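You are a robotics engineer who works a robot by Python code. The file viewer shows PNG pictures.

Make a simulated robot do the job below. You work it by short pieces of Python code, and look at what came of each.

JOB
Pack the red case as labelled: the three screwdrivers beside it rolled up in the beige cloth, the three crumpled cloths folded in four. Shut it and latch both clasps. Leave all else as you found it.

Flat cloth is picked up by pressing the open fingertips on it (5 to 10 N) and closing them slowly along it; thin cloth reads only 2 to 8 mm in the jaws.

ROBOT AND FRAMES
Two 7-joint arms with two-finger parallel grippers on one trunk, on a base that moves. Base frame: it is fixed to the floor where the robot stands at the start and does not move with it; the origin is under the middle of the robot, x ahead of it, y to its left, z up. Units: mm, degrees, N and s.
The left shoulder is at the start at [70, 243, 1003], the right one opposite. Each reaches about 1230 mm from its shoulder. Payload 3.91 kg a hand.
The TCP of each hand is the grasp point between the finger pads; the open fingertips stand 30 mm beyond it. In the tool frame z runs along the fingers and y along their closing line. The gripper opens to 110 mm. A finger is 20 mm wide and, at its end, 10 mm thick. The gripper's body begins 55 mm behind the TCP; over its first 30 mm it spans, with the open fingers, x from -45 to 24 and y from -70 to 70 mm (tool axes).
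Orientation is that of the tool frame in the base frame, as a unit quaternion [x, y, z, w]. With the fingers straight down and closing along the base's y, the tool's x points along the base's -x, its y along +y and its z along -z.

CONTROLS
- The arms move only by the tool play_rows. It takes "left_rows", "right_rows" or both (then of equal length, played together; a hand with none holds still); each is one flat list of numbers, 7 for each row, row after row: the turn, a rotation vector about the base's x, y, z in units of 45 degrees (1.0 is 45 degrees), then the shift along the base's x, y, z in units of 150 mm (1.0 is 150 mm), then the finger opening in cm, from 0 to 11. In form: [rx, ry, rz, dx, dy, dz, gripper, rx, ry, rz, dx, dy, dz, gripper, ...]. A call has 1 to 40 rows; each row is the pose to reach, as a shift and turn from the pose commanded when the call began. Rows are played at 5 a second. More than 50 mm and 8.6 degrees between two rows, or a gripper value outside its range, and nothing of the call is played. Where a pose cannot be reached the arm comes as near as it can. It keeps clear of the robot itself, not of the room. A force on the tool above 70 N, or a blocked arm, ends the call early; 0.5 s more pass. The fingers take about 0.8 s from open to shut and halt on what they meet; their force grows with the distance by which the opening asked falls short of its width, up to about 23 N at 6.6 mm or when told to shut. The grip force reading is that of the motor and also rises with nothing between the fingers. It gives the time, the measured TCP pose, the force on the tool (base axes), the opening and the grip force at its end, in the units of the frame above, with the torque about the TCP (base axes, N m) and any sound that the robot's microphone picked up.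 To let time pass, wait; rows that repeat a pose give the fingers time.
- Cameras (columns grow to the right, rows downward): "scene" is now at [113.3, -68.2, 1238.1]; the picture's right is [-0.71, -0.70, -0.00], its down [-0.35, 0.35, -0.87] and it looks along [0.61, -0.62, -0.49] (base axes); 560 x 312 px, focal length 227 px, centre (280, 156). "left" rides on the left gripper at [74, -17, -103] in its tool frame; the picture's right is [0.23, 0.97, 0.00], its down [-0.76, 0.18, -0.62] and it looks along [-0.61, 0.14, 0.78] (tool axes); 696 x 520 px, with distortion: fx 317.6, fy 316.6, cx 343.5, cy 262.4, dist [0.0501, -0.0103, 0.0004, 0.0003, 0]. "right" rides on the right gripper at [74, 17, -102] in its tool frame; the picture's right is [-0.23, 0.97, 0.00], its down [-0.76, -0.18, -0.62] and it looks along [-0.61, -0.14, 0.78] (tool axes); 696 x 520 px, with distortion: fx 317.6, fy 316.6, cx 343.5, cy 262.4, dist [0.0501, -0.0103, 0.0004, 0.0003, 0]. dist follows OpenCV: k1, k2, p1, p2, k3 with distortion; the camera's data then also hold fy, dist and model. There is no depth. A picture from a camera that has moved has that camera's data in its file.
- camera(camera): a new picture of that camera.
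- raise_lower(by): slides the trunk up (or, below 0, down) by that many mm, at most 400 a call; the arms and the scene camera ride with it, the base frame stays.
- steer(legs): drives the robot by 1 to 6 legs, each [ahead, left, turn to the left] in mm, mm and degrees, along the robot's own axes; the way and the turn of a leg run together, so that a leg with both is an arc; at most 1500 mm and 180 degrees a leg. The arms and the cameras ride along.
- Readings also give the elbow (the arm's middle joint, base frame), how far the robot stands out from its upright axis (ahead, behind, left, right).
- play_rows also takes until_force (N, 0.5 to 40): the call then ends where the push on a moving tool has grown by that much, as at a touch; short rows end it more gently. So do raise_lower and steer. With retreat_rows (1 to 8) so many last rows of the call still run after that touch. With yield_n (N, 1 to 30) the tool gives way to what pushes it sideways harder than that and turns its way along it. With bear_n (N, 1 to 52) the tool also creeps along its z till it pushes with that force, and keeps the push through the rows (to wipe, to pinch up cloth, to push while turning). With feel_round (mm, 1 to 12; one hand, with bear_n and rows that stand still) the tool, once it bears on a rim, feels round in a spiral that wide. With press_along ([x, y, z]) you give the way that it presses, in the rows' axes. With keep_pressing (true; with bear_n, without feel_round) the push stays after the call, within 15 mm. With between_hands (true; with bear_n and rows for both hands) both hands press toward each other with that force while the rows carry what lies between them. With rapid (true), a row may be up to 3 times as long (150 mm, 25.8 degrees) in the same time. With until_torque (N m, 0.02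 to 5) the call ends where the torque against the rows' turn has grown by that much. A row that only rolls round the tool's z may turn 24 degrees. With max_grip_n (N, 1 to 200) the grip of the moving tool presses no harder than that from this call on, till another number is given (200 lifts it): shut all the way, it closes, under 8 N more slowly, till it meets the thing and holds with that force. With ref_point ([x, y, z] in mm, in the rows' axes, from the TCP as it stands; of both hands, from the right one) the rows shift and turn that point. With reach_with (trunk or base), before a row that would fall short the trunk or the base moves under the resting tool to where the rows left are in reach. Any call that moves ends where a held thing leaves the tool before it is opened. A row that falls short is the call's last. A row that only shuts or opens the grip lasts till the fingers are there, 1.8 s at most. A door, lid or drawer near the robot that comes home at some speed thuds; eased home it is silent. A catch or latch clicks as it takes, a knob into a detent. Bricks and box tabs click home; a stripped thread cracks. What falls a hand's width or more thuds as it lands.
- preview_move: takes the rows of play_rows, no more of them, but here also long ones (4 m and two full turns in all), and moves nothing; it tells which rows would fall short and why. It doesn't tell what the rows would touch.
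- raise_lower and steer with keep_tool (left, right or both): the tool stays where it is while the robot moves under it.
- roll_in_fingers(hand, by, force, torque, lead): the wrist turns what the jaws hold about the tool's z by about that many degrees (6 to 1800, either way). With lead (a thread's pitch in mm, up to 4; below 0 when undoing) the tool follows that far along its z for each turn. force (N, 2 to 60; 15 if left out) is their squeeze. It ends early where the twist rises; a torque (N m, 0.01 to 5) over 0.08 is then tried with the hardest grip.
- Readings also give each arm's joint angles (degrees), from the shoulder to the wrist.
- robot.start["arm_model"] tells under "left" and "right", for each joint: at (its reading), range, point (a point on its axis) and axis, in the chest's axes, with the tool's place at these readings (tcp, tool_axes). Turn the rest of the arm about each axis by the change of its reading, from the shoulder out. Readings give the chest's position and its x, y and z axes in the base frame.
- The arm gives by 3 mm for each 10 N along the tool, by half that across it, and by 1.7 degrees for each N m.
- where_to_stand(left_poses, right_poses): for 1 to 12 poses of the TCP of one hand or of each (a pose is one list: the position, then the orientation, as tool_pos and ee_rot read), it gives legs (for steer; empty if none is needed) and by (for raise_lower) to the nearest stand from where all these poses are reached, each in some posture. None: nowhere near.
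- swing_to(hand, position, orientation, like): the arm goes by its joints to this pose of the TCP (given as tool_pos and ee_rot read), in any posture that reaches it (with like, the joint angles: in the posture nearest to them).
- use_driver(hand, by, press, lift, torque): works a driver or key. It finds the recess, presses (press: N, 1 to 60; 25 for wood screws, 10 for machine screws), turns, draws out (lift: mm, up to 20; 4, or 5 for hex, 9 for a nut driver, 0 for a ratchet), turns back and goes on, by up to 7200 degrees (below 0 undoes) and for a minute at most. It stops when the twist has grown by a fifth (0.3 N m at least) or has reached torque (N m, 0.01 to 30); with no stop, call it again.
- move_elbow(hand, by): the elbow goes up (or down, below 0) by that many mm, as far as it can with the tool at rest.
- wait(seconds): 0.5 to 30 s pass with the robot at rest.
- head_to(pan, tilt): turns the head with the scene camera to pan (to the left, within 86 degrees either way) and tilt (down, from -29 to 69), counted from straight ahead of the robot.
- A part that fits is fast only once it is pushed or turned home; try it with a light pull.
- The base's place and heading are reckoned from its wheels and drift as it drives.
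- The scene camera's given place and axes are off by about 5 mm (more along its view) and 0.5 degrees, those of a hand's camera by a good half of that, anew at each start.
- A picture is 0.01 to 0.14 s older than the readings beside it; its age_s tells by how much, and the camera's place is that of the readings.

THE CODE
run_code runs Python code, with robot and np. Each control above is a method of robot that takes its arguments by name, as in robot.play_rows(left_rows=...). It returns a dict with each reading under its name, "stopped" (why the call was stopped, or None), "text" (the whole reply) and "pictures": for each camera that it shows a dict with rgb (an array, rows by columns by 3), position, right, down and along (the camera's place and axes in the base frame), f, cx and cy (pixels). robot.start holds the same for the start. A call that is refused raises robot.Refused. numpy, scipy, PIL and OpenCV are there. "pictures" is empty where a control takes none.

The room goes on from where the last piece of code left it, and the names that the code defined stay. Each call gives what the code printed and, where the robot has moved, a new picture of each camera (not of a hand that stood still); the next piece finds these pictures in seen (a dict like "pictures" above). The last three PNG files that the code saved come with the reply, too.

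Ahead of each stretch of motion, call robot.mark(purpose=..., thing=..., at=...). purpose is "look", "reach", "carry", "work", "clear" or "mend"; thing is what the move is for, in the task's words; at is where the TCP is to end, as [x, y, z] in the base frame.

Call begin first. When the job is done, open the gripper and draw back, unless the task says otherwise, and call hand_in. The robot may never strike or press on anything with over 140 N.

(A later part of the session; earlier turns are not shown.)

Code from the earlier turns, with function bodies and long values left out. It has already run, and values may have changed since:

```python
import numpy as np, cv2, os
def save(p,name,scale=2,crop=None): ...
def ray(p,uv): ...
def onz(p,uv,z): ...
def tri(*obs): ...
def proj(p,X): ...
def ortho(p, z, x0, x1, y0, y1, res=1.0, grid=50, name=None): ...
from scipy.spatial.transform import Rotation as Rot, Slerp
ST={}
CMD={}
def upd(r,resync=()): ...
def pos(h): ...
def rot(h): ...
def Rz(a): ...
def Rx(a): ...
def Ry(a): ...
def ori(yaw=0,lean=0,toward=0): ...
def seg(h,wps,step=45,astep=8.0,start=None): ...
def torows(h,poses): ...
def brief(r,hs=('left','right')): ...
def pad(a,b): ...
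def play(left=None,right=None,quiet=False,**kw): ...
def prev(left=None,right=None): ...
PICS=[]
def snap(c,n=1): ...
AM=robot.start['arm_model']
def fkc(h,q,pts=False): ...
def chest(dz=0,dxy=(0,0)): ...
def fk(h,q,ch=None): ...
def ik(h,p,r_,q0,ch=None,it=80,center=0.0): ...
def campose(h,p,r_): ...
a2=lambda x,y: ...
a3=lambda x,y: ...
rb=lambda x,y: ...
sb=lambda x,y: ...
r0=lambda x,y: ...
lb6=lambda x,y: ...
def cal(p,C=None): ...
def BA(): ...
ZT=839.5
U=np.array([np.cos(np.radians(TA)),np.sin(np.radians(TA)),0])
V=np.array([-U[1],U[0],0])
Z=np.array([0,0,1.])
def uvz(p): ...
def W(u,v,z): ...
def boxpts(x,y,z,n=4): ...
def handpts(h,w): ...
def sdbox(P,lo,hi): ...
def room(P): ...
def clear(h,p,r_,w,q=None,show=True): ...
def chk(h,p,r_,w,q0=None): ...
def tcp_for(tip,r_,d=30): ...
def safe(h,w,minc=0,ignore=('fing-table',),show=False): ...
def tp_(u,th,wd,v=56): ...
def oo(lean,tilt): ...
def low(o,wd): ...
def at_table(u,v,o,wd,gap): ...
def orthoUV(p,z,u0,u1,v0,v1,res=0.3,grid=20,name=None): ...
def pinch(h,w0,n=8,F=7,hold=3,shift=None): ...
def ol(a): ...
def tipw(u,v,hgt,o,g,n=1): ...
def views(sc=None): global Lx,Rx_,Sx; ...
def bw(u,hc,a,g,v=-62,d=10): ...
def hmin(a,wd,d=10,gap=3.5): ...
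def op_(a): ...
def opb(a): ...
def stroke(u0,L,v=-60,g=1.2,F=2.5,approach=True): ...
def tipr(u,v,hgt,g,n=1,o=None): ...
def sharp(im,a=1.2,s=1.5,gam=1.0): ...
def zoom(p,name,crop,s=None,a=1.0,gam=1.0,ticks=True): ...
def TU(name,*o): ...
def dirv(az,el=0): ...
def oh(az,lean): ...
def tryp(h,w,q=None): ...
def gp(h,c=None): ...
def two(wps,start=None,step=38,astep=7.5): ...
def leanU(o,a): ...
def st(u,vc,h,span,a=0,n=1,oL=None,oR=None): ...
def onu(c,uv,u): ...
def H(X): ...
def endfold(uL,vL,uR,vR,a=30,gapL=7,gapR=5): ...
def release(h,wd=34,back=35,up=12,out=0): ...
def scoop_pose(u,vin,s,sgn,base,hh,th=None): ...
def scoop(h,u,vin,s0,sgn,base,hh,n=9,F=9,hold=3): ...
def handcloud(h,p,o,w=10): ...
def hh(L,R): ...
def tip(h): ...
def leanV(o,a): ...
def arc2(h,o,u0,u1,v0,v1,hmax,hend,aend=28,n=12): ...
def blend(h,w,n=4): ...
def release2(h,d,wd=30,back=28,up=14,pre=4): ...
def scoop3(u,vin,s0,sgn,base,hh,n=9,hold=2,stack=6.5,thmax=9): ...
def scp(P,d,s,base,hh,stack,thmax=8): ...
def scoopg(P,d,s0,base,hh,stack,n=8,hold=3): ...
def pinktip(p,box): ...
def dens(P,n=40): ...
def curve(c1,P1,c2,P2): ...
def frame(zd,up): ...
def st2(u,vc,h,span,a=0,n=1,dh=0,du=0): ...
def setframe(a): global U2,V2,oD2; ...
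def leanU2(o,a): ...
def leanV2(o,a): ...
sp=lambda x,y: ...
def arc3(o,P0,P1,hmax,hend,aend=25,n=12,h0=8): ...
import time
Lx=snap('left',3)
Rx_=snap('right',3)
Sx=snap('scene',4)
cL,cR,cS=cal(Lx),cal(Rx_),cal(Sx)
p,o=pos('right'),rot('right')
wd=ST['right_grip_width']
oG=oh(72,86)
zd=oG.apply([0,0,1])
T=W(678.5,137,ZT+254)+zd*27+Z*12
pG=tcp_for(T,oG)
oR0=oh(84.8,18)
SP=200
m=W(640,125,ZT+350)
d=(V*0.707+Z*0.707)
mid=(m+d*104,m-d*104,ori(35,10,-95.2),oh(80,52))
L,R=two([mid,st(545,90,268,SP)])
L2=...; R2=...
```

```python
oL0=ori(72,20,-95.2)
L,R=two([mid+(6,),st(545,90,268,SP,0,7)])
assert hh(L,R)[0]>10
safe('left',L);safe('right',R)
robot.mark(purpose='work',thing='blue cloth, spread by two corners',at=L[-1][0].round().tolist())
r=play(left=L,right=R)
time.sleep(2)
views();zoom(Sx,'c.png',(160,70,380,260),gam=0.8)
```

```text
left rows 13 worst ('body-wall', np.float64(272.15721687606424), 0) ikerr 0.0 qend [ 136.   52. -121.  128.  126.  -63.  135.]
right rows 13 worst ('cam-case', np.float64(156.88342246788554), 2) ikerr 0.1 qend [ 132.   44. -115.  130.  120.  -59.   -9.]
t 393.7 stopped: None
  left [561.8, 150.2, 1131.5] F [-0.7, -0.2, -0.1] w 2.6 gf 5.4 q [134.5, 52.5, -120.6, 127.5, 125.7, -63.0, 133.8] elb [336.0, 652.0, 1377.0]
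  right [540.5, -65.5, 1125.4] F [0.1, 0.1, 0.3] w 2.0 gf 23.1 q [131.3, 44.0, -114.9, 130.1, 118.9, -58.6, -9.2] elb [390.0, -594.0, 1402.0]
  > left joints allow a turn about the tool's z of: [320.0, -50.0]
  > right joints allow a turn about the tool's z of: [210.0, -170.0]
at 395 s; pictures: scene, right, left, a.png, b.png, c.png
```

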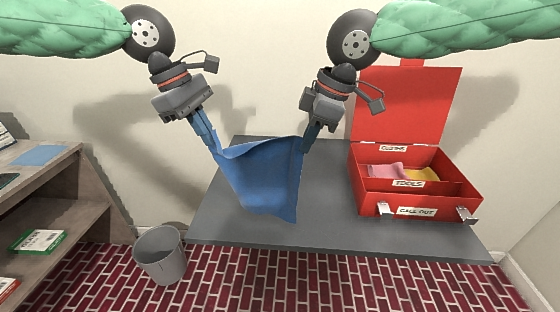

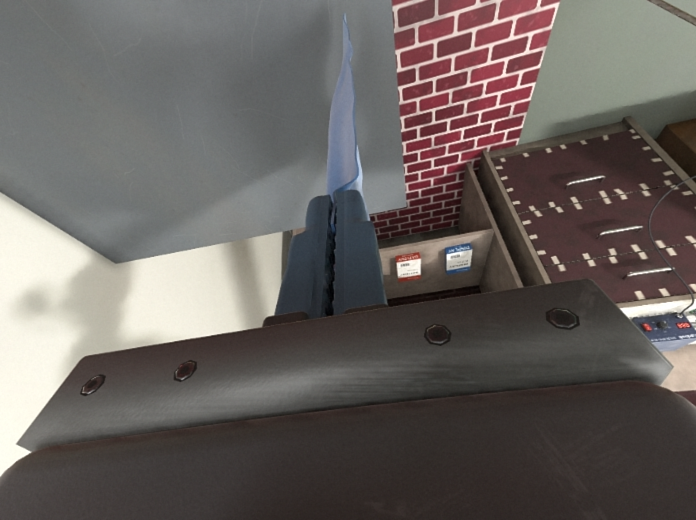

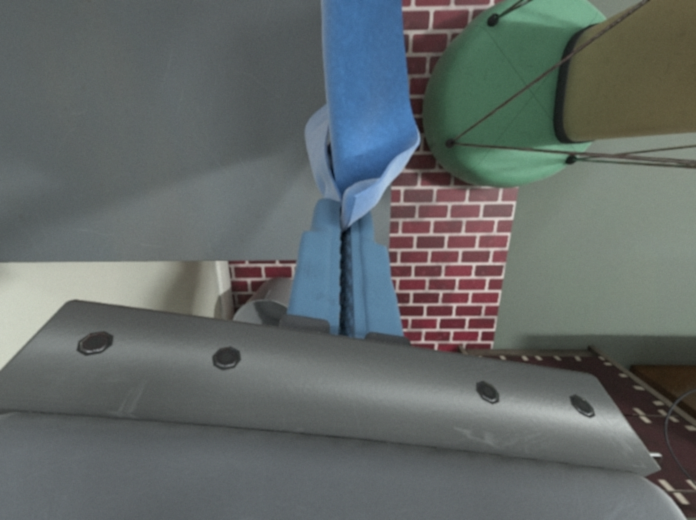

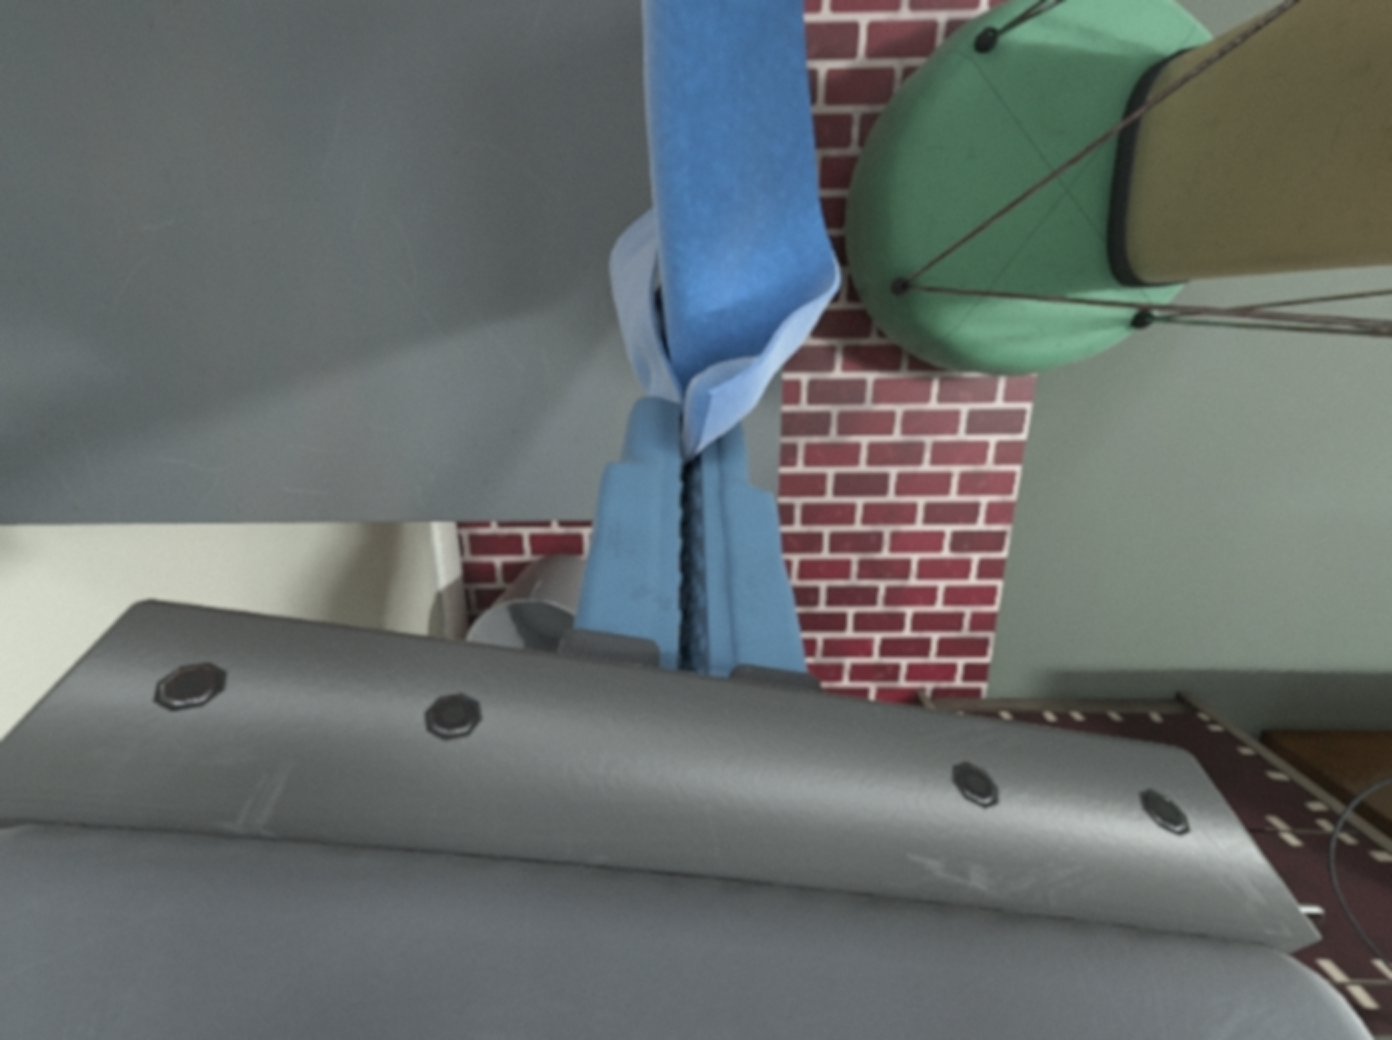

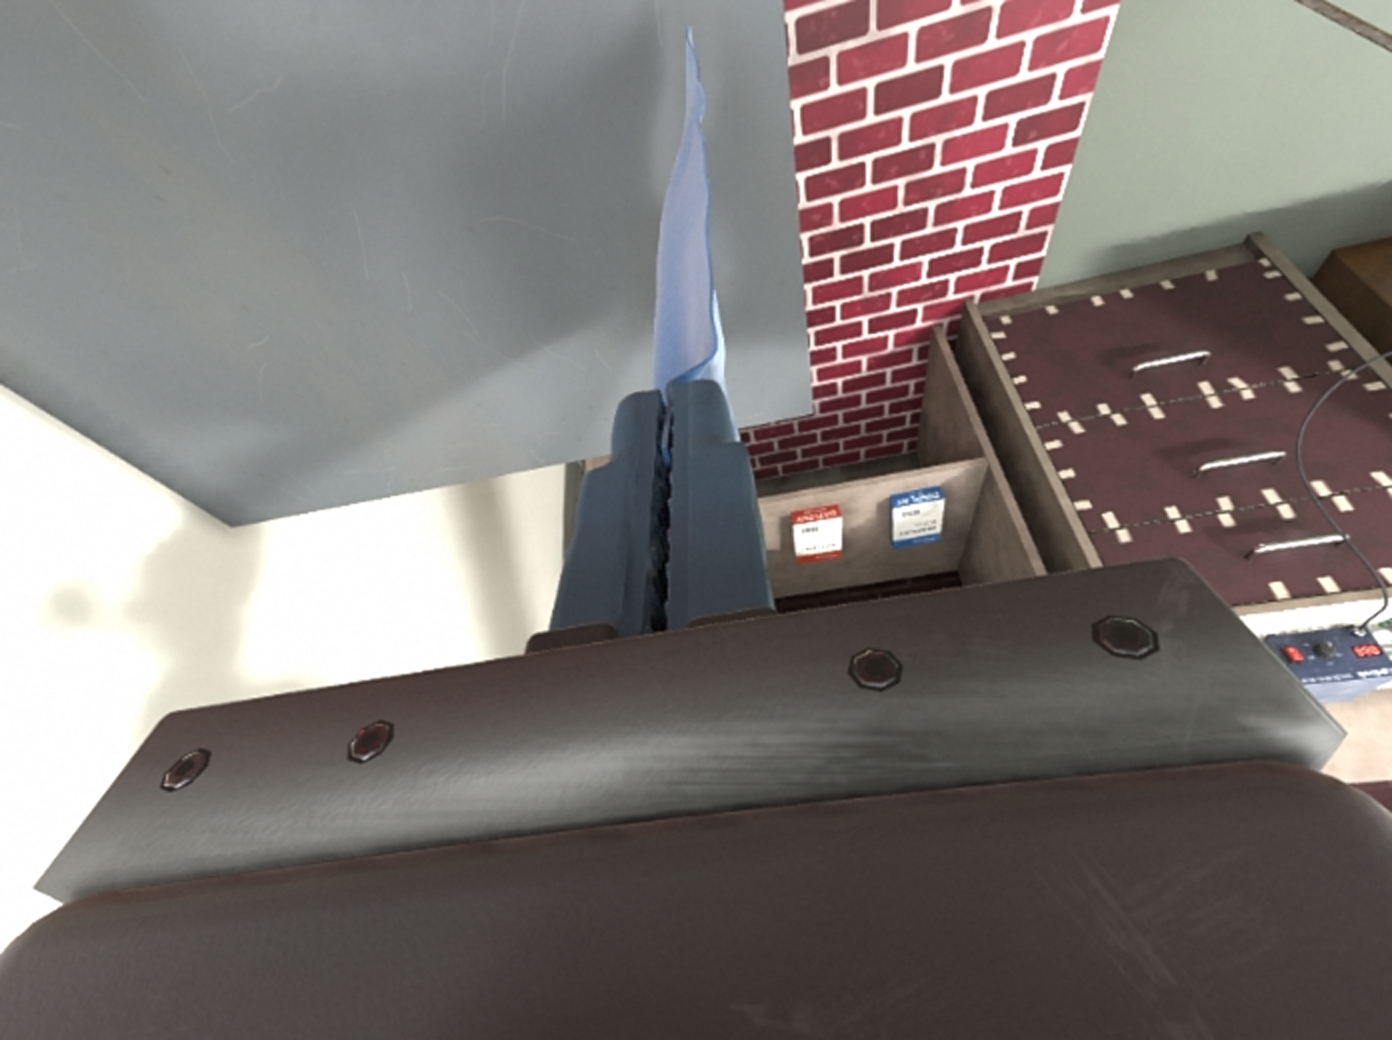

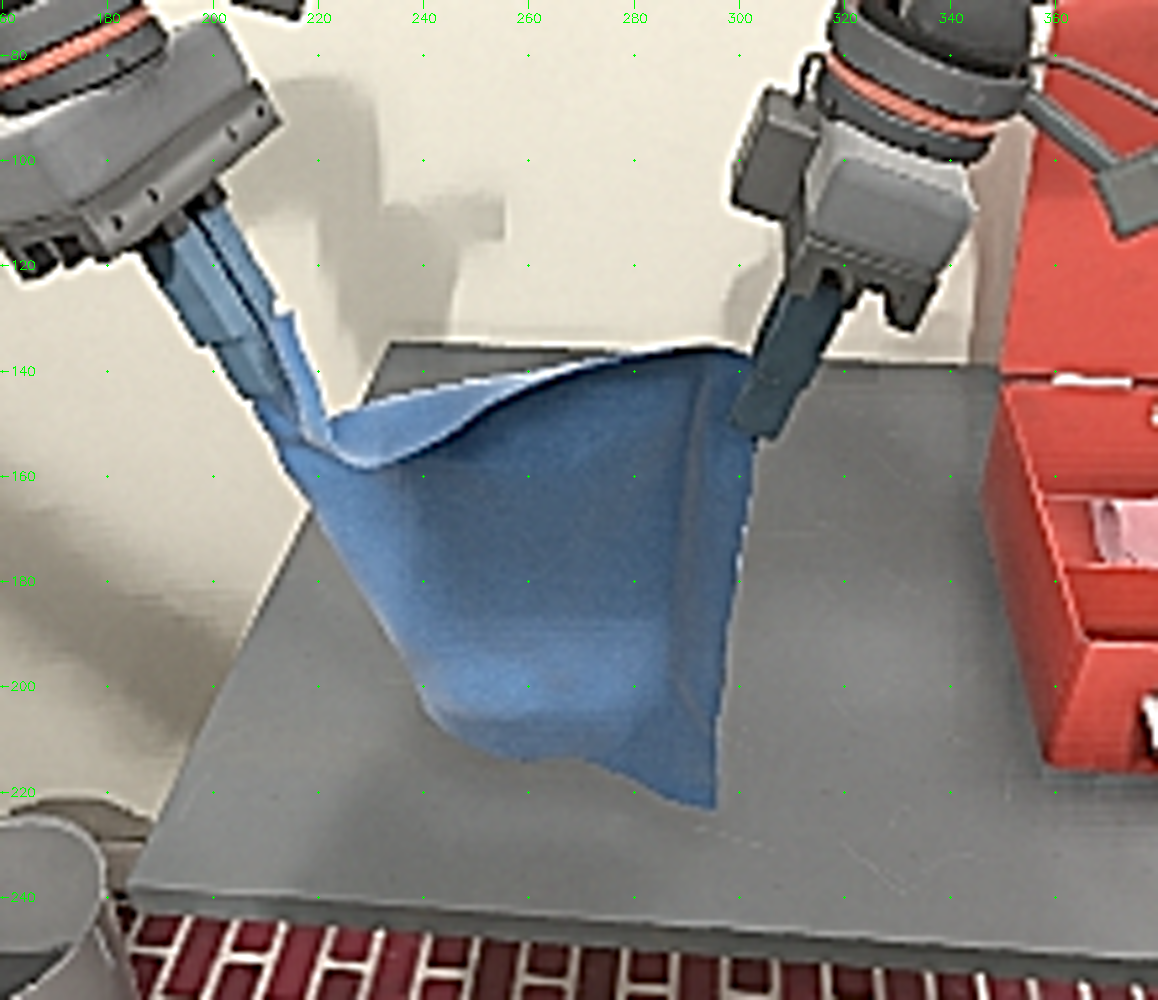

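```python
r=robot.camera(camera='left');upd(r);print(r['text'][:900])
Lx=snap('left',3);Rx_=snap('right',3);Sx=snap('scene',6)
zoom(Lx,'a.png',(280,0,440,250),gam=1.0)
zoom(Rx_,'b.png',(300,0,400,260),gam=1.0)
zoom(Sx,'c.png',(200,120,315,230),gam=0.7)
```

```text
taken
at 395 s; pictures: a.png, b.png, c.png
```

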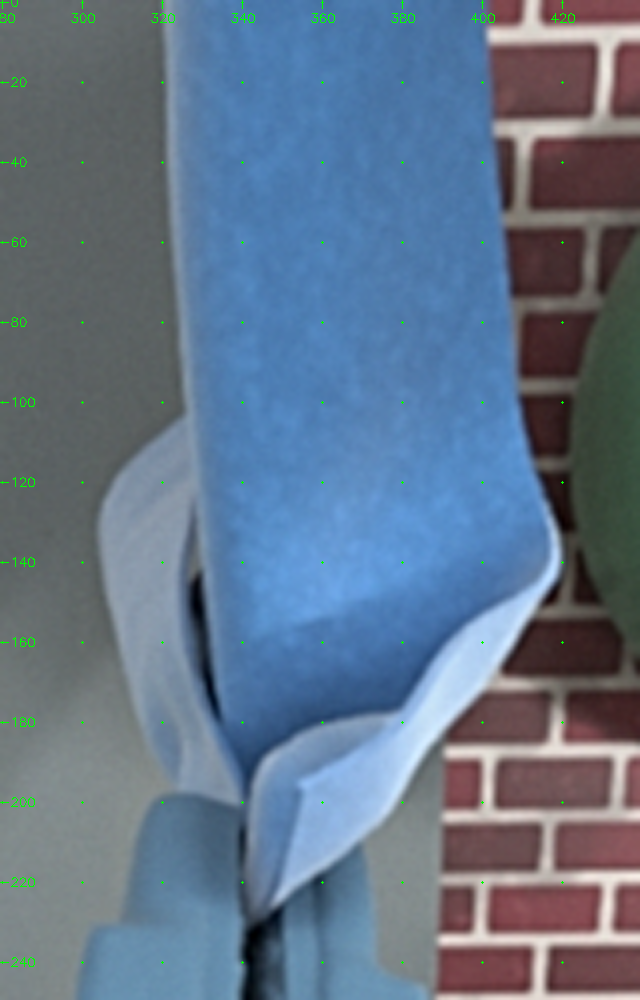

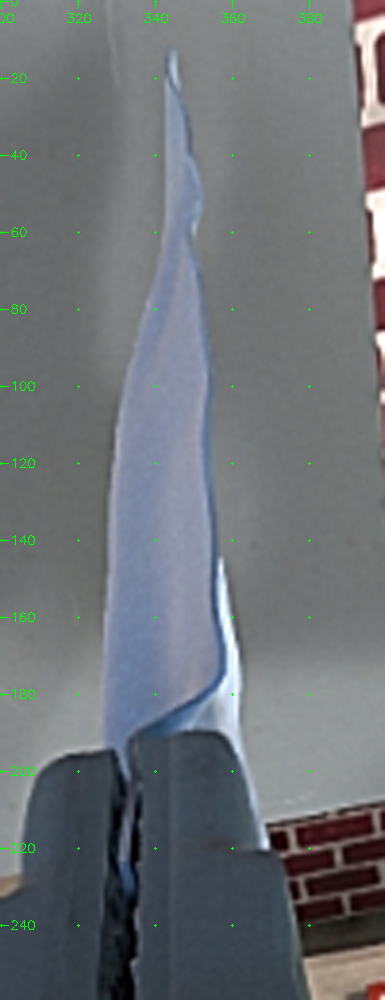

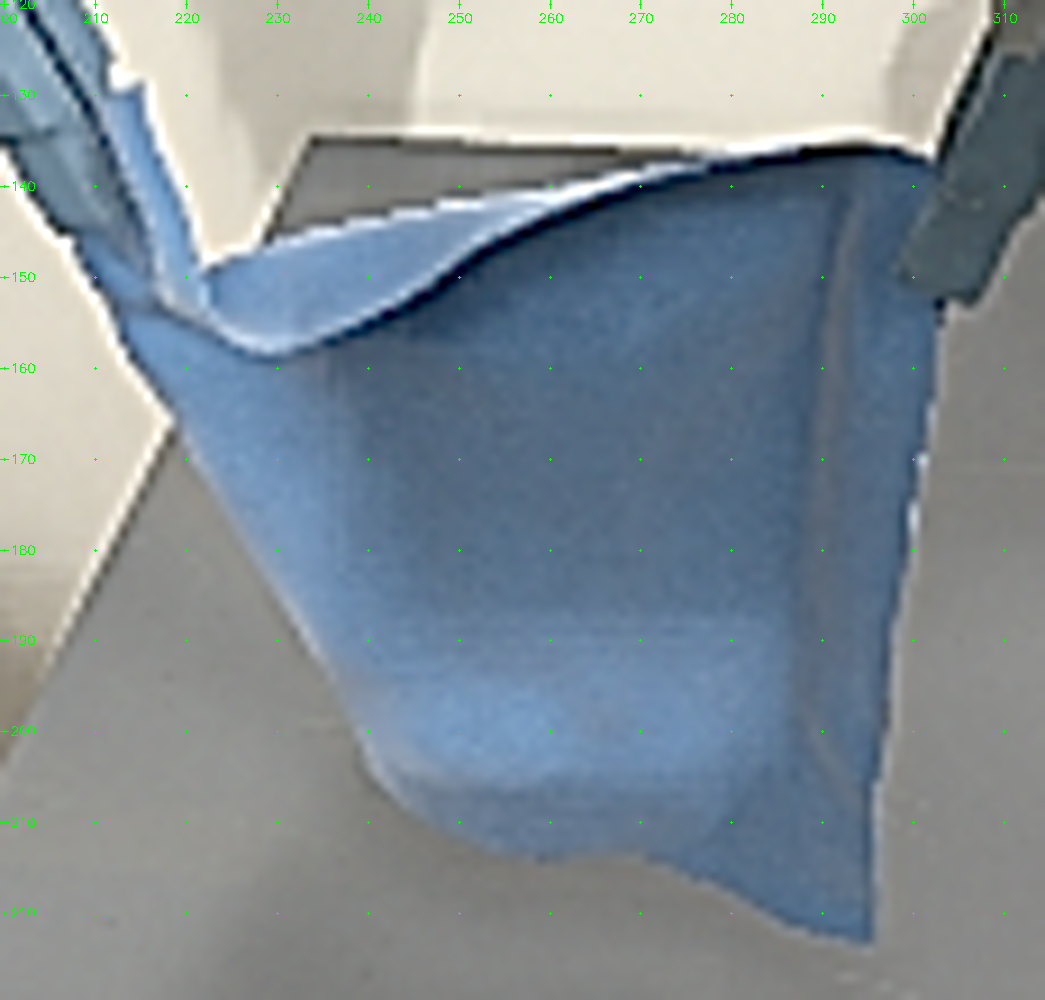

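```python
cL,cR,cS=cal(Lx),cal(Rx_),cal(Sx)
for n,px,u in [('top R',(302,138),545),('R bottom',(295.5,223),535),('b1',(270,213.5),545),('b2',(255,213.5),545),('b3',(243,208),555),('l1',(236,193),555),('l2',(220,168),550),('l3',(210,152),545),('flag',(215,129),540),('e1 low',(229,158.5),515),('crest',(222,149),545)]:
    print(n,H(onu(cS,px,u)))
TU('R bottom',(cS,(295.5,223)),(cR,(343.5,13)))
for hh_ in (40,80,120,160):
    print(hh_,[H(onz(cL,px,ZT+hh_))[:2].tolist() for px in [(326,104),(304,130),(310,165),(324,195),(325,150)]])
print(tip('left'),tip('right'))
for n in ['BLUE_R3']: pass
zoom(PICS[213],'a.png',(160,70,380,260),gam=0.8)
```

```text
top R [545.   -4.6 285.2]
R bottom [535.   -1.7  25.2]
b1 [545.   68.1  45.1]
b2 [545.  109.2  41.2]
b3 [555.  143.8  48.8]
l1 [555.  156.9 104.9]
l2 [550.  184.7 190.2]
l3 [545.  198.4 239. ]
flag [540.  174.9 301.1]
e1 low [515.  146.1 245.8]
crest [545.  169.5 248.6]
R bottom uvh [530.1  -1.6  31.3] [0.0, 0.0]
40 [[562.3, 109.6], [586.7, 134.4], [581.9, 170.2], [567.3, 203.1], [564.7, 154.6]]
80 [[560.8, 115.4], [582.5, 137.6], [578.2, 169.5], [565.2, 198.9], [562.9, 155.6]]
120 [[559.2, 121.3], [578.3, 140.7], [574.5, 168.8], [563.1, 194.6], [561.1, 156.6]]
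160 [[557.6, 127.1], [574.1, 143.9], [570.9, 168.1], [561.0, 190.4], [559.2, 157.6]]
[545.  189.3 266.1] [545.   -6.9 258.5]
at 395 s; pictures: a.png
```

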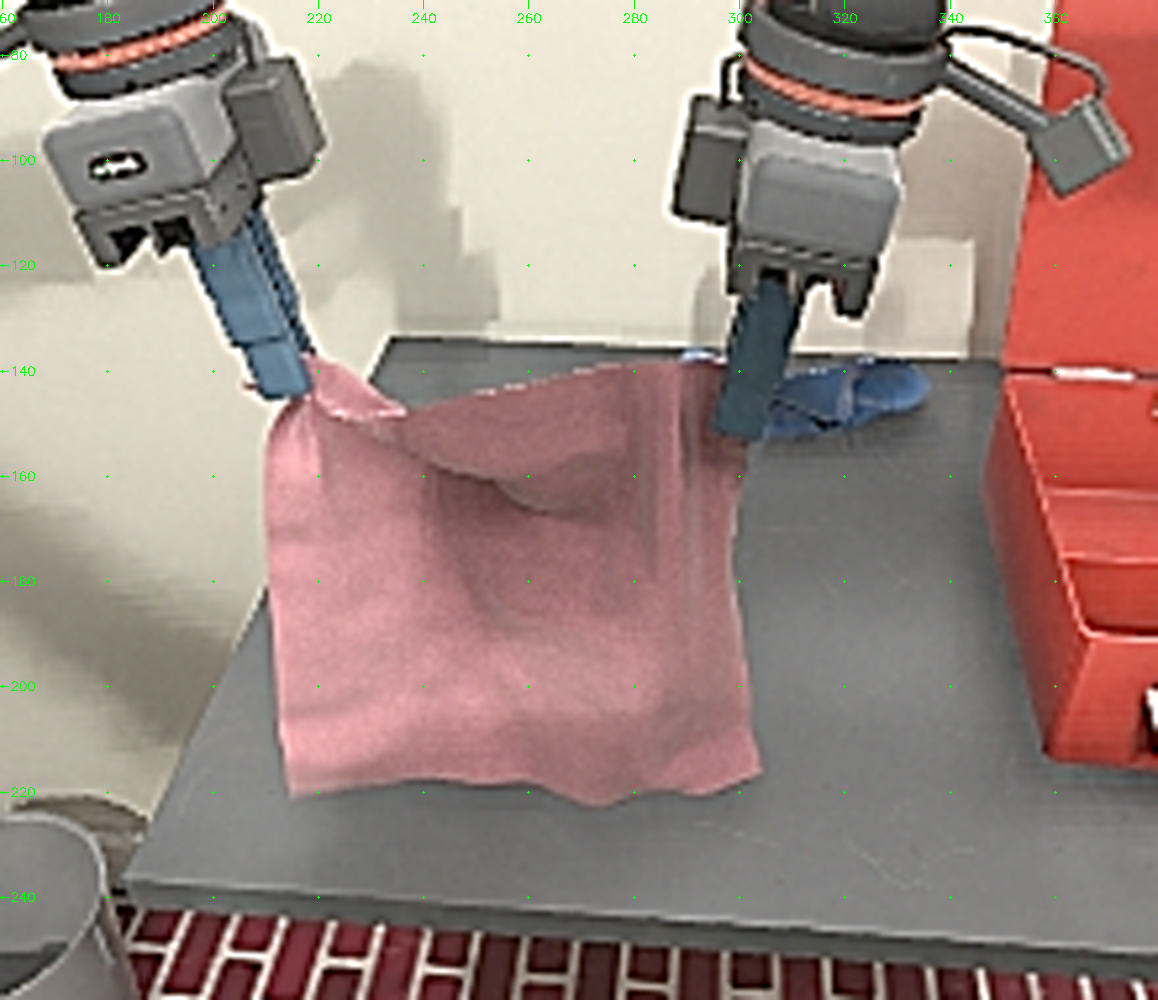

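```python
def tilt(th,GL,aL,aR,span=SP,n=1):
    Rt=lambda a:Rot.from_rotvec(-U*np.radians(a))
    return (GL,GL+Rt(th).apply(-V*span),Rt(aL)*oL0,Rt(aR)*oR0,n)
tl=tilt(55,W(550,170,ZT+245),48,25,SP-2,8)
L,R=two([tl])
print(len(L),hh(L,R));assert hh(L,R)[0]>10
safe('left',L);safe('right',R)
print(prev(left=L,right=R) if 0 else '')
robot.mark(purpose='work',thing='blue cloth, unroll its curled corner',at=R[-1][0].round().tolist())
r=play(left=L,right=R)
time.sleep(2.5)
views();zoom(Sx,'c.png',(160,20,360,240),gam=0.8)
```

```text
8 (128, 0)
left rows 8 worst ('body-table', np.float64(223.69720125408094), 7) ikerr 0.0 qend [ 108.   68. -108.  129.  155.  -38.   99.]
right rows 8 worst ('fing-case', np.float64(246.75660272504248), 0) ikerr 0.0 qend [ 141.   25. -111.  113.  133.  -86.  -10.]

t 397.4 stopped: None
  left [566.5, 146.1, 1092.9] F [-0.5, 0.1, -0.4] w 2.6 gf 5.8 q [104.9, 68.0, -104.5, 128.5, 152.7, -38.9, 99.8] elb [300.0, 731.0, 1195.0]
  right [553.0, 9.5, 1265.6] F [-0.1, 0.3, -0.2] w 2.0 gf 22.7 q [140.9, 25.0, -111.0, 112.8, 132.8, -85.1, -9.9] elb [399.0, -440.0, 1527.0]
  > left joints allow a turn about the tool's z of: [310.0, -80.0]
  > right joints allow a turn about the tool's z of: [210.0, -180.0]
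at 399 s; pictures: scene, right, left, a.png, b.png, c.png
```

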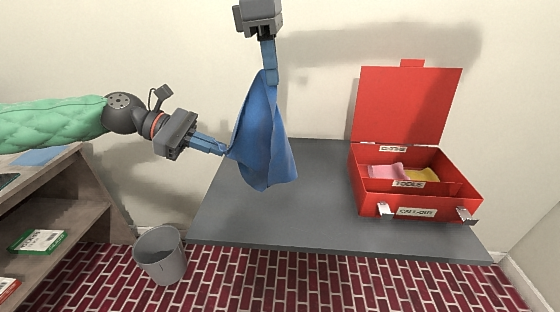

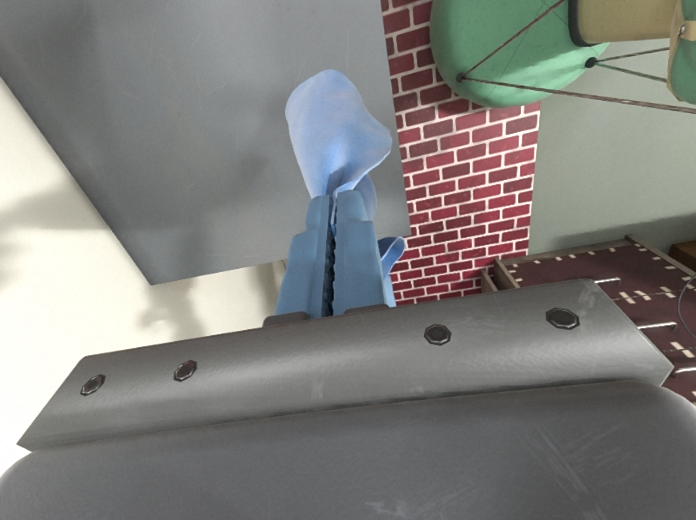

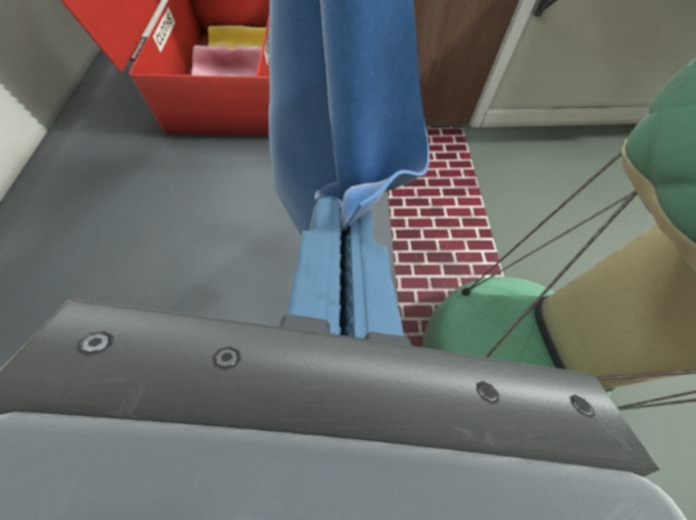

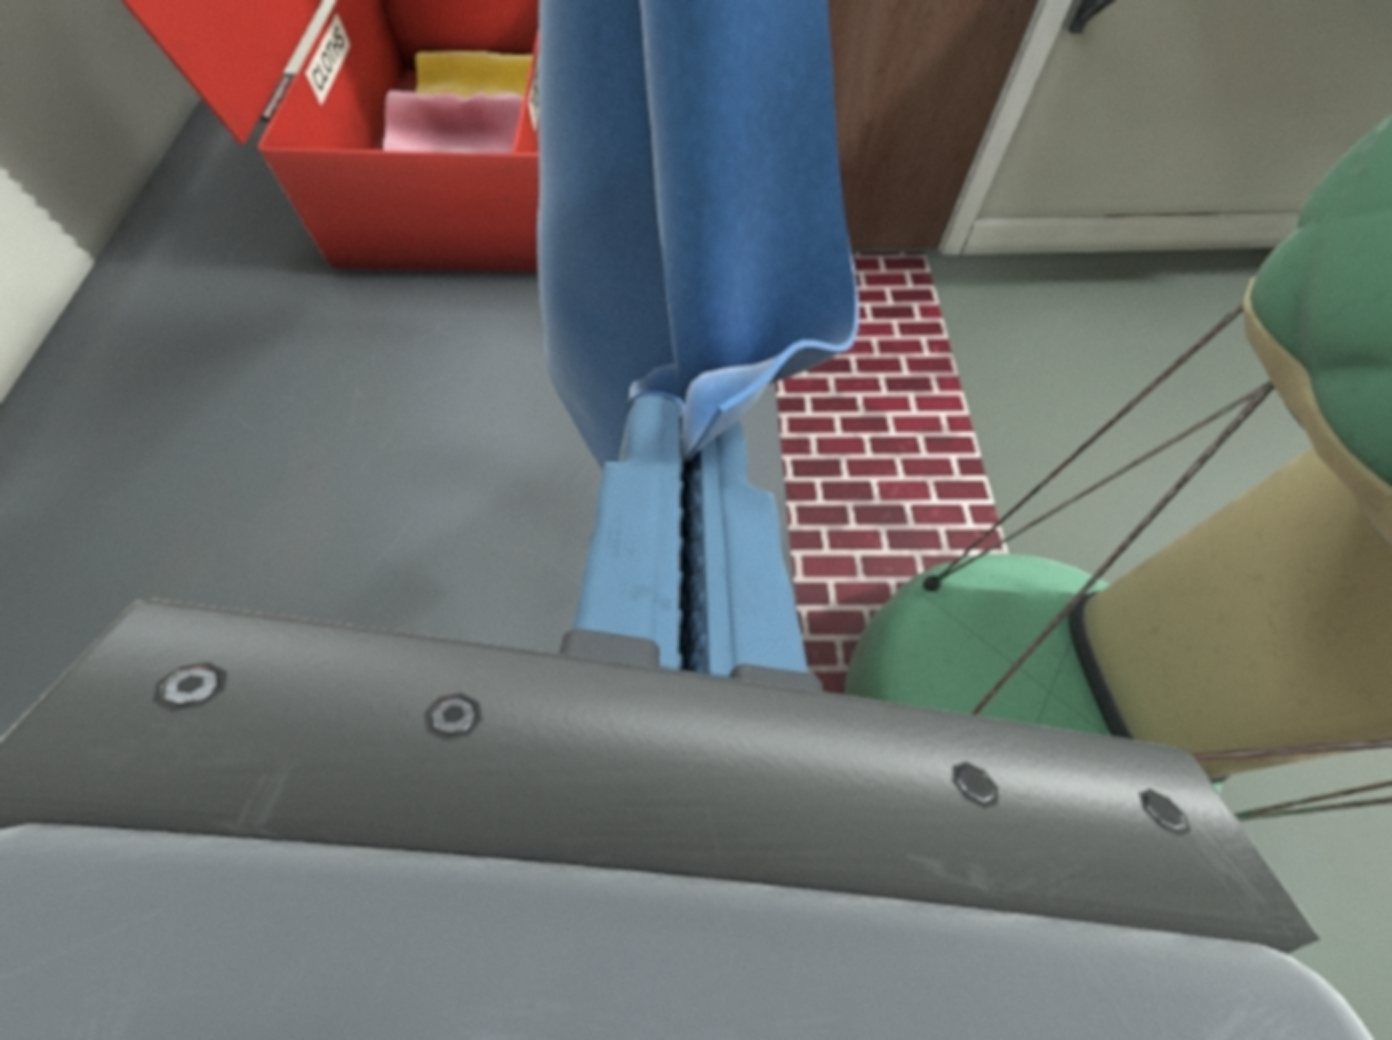

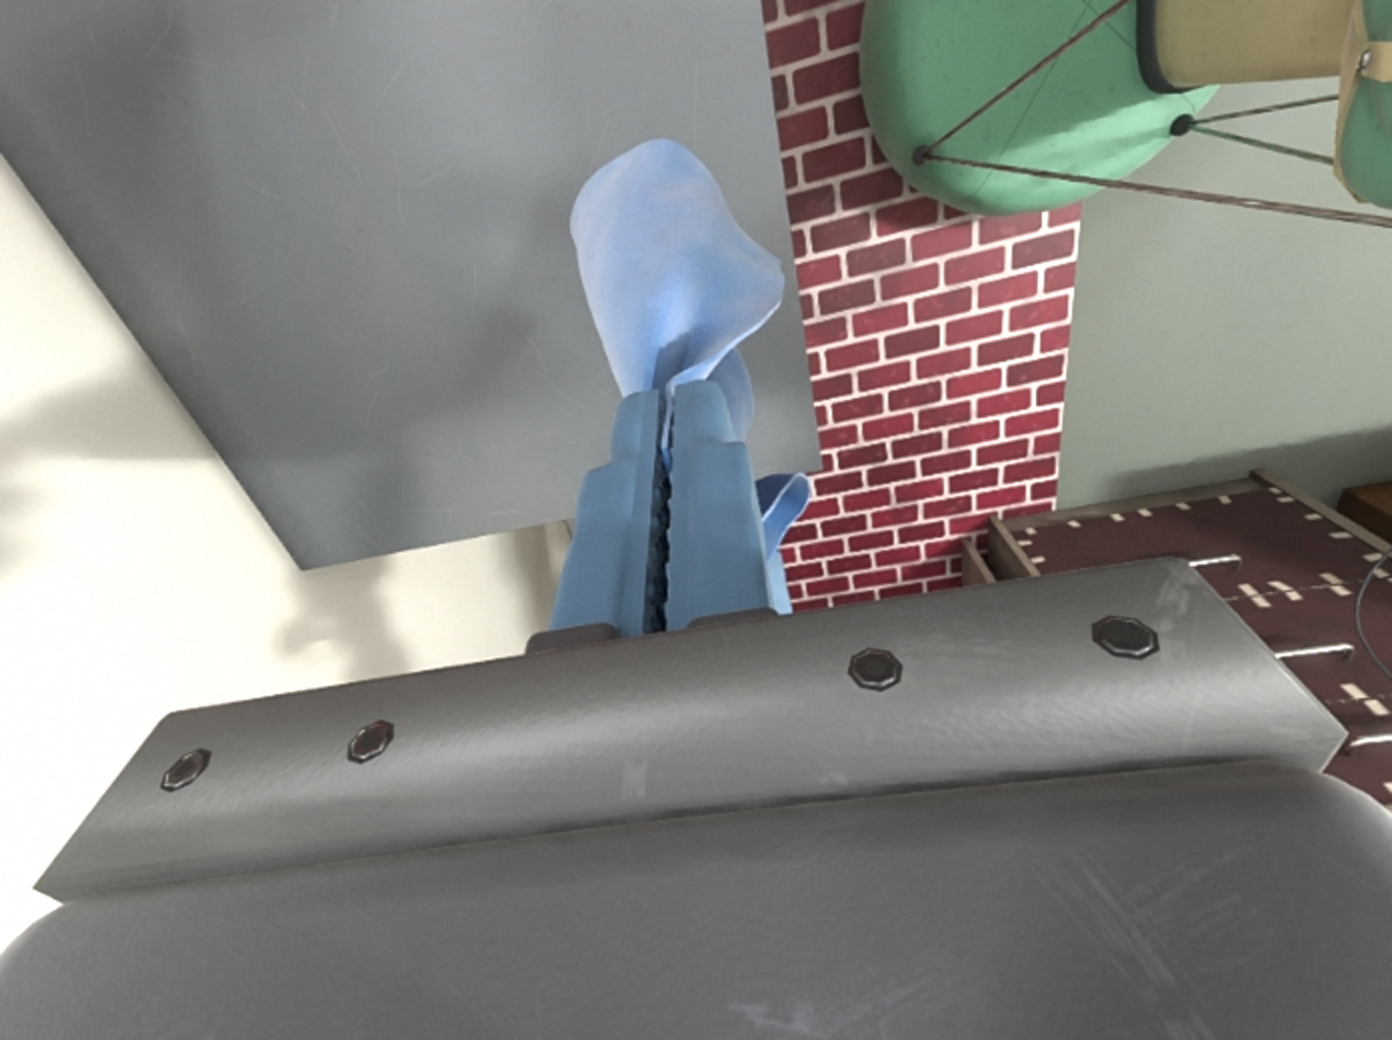

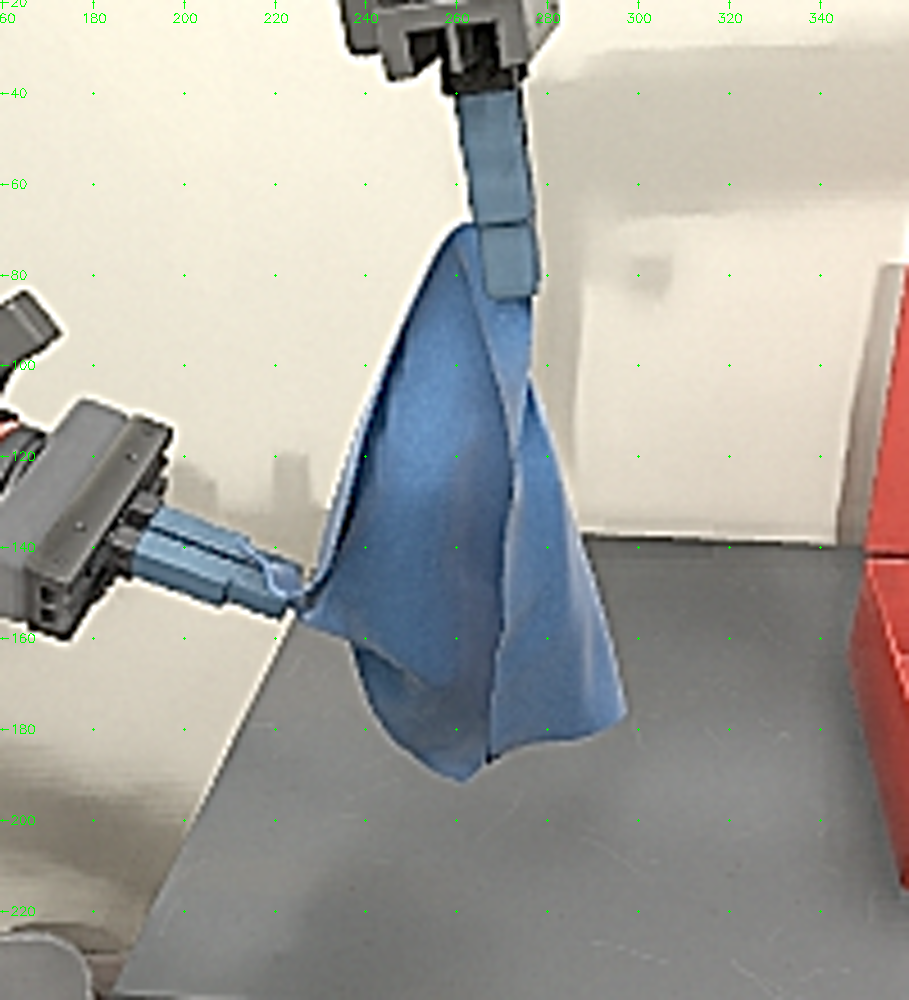

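```python
L,R=two([st(545,90,268,SP+2,0,7)])
print(len(L),hh(L,R));assert hh(L,R)[0]>10
safe('left',L);safe('right',R)
robot.mark(purpose='work',thing='blue cloth, spread by two corners',at=R[-1][0].round().tolist())
r=play(left=L,right=R)
time.sleep(2.5)
views();zoom(Sx,'c.png',(160,70,380,260),gam=0.8)
```

```text
7 (125, 6)
left rows 7 worst ('body-table', np.float64(235.58021024913387), 0) ikerr 0.0 qend [ 132.   53. -117.  128.  124.  -65.  136.]
right rows 7 worst ('fing-case', np.float64(230.45942591573726), 6) ikerr 0.0 qend [ 132.   44. -115.  130.  119.  -59.  -10.]
t 400.7 stopped: None
  left [561.7, 150.1, 1132.3] F [-0.4, 0.2, -0.8] w 2.6 gf 6.0 q [131.5, 53.6, -116.7, 127.7, 123.6, -65.1, 136.1] elb [341.0, 658.0, 1360.0]
  right [541.1, -66.7, 1125.5] F [0.1, 0.4, -0.1] w 2.0 gf 23.1 q [131.2, 44.1, -114.8, 130.0, 119.1, -58.8, -9.2] elb [390.0, -595.0, 1402.0]
  > left joints allow a turn about the tool's z of: [320.0, -50.0]
  > right joints allow a turn about the tool's z of: [210.0, -170.0]
at 403 s; pictures: scene, right, left, a.png, b.png, c.png
```

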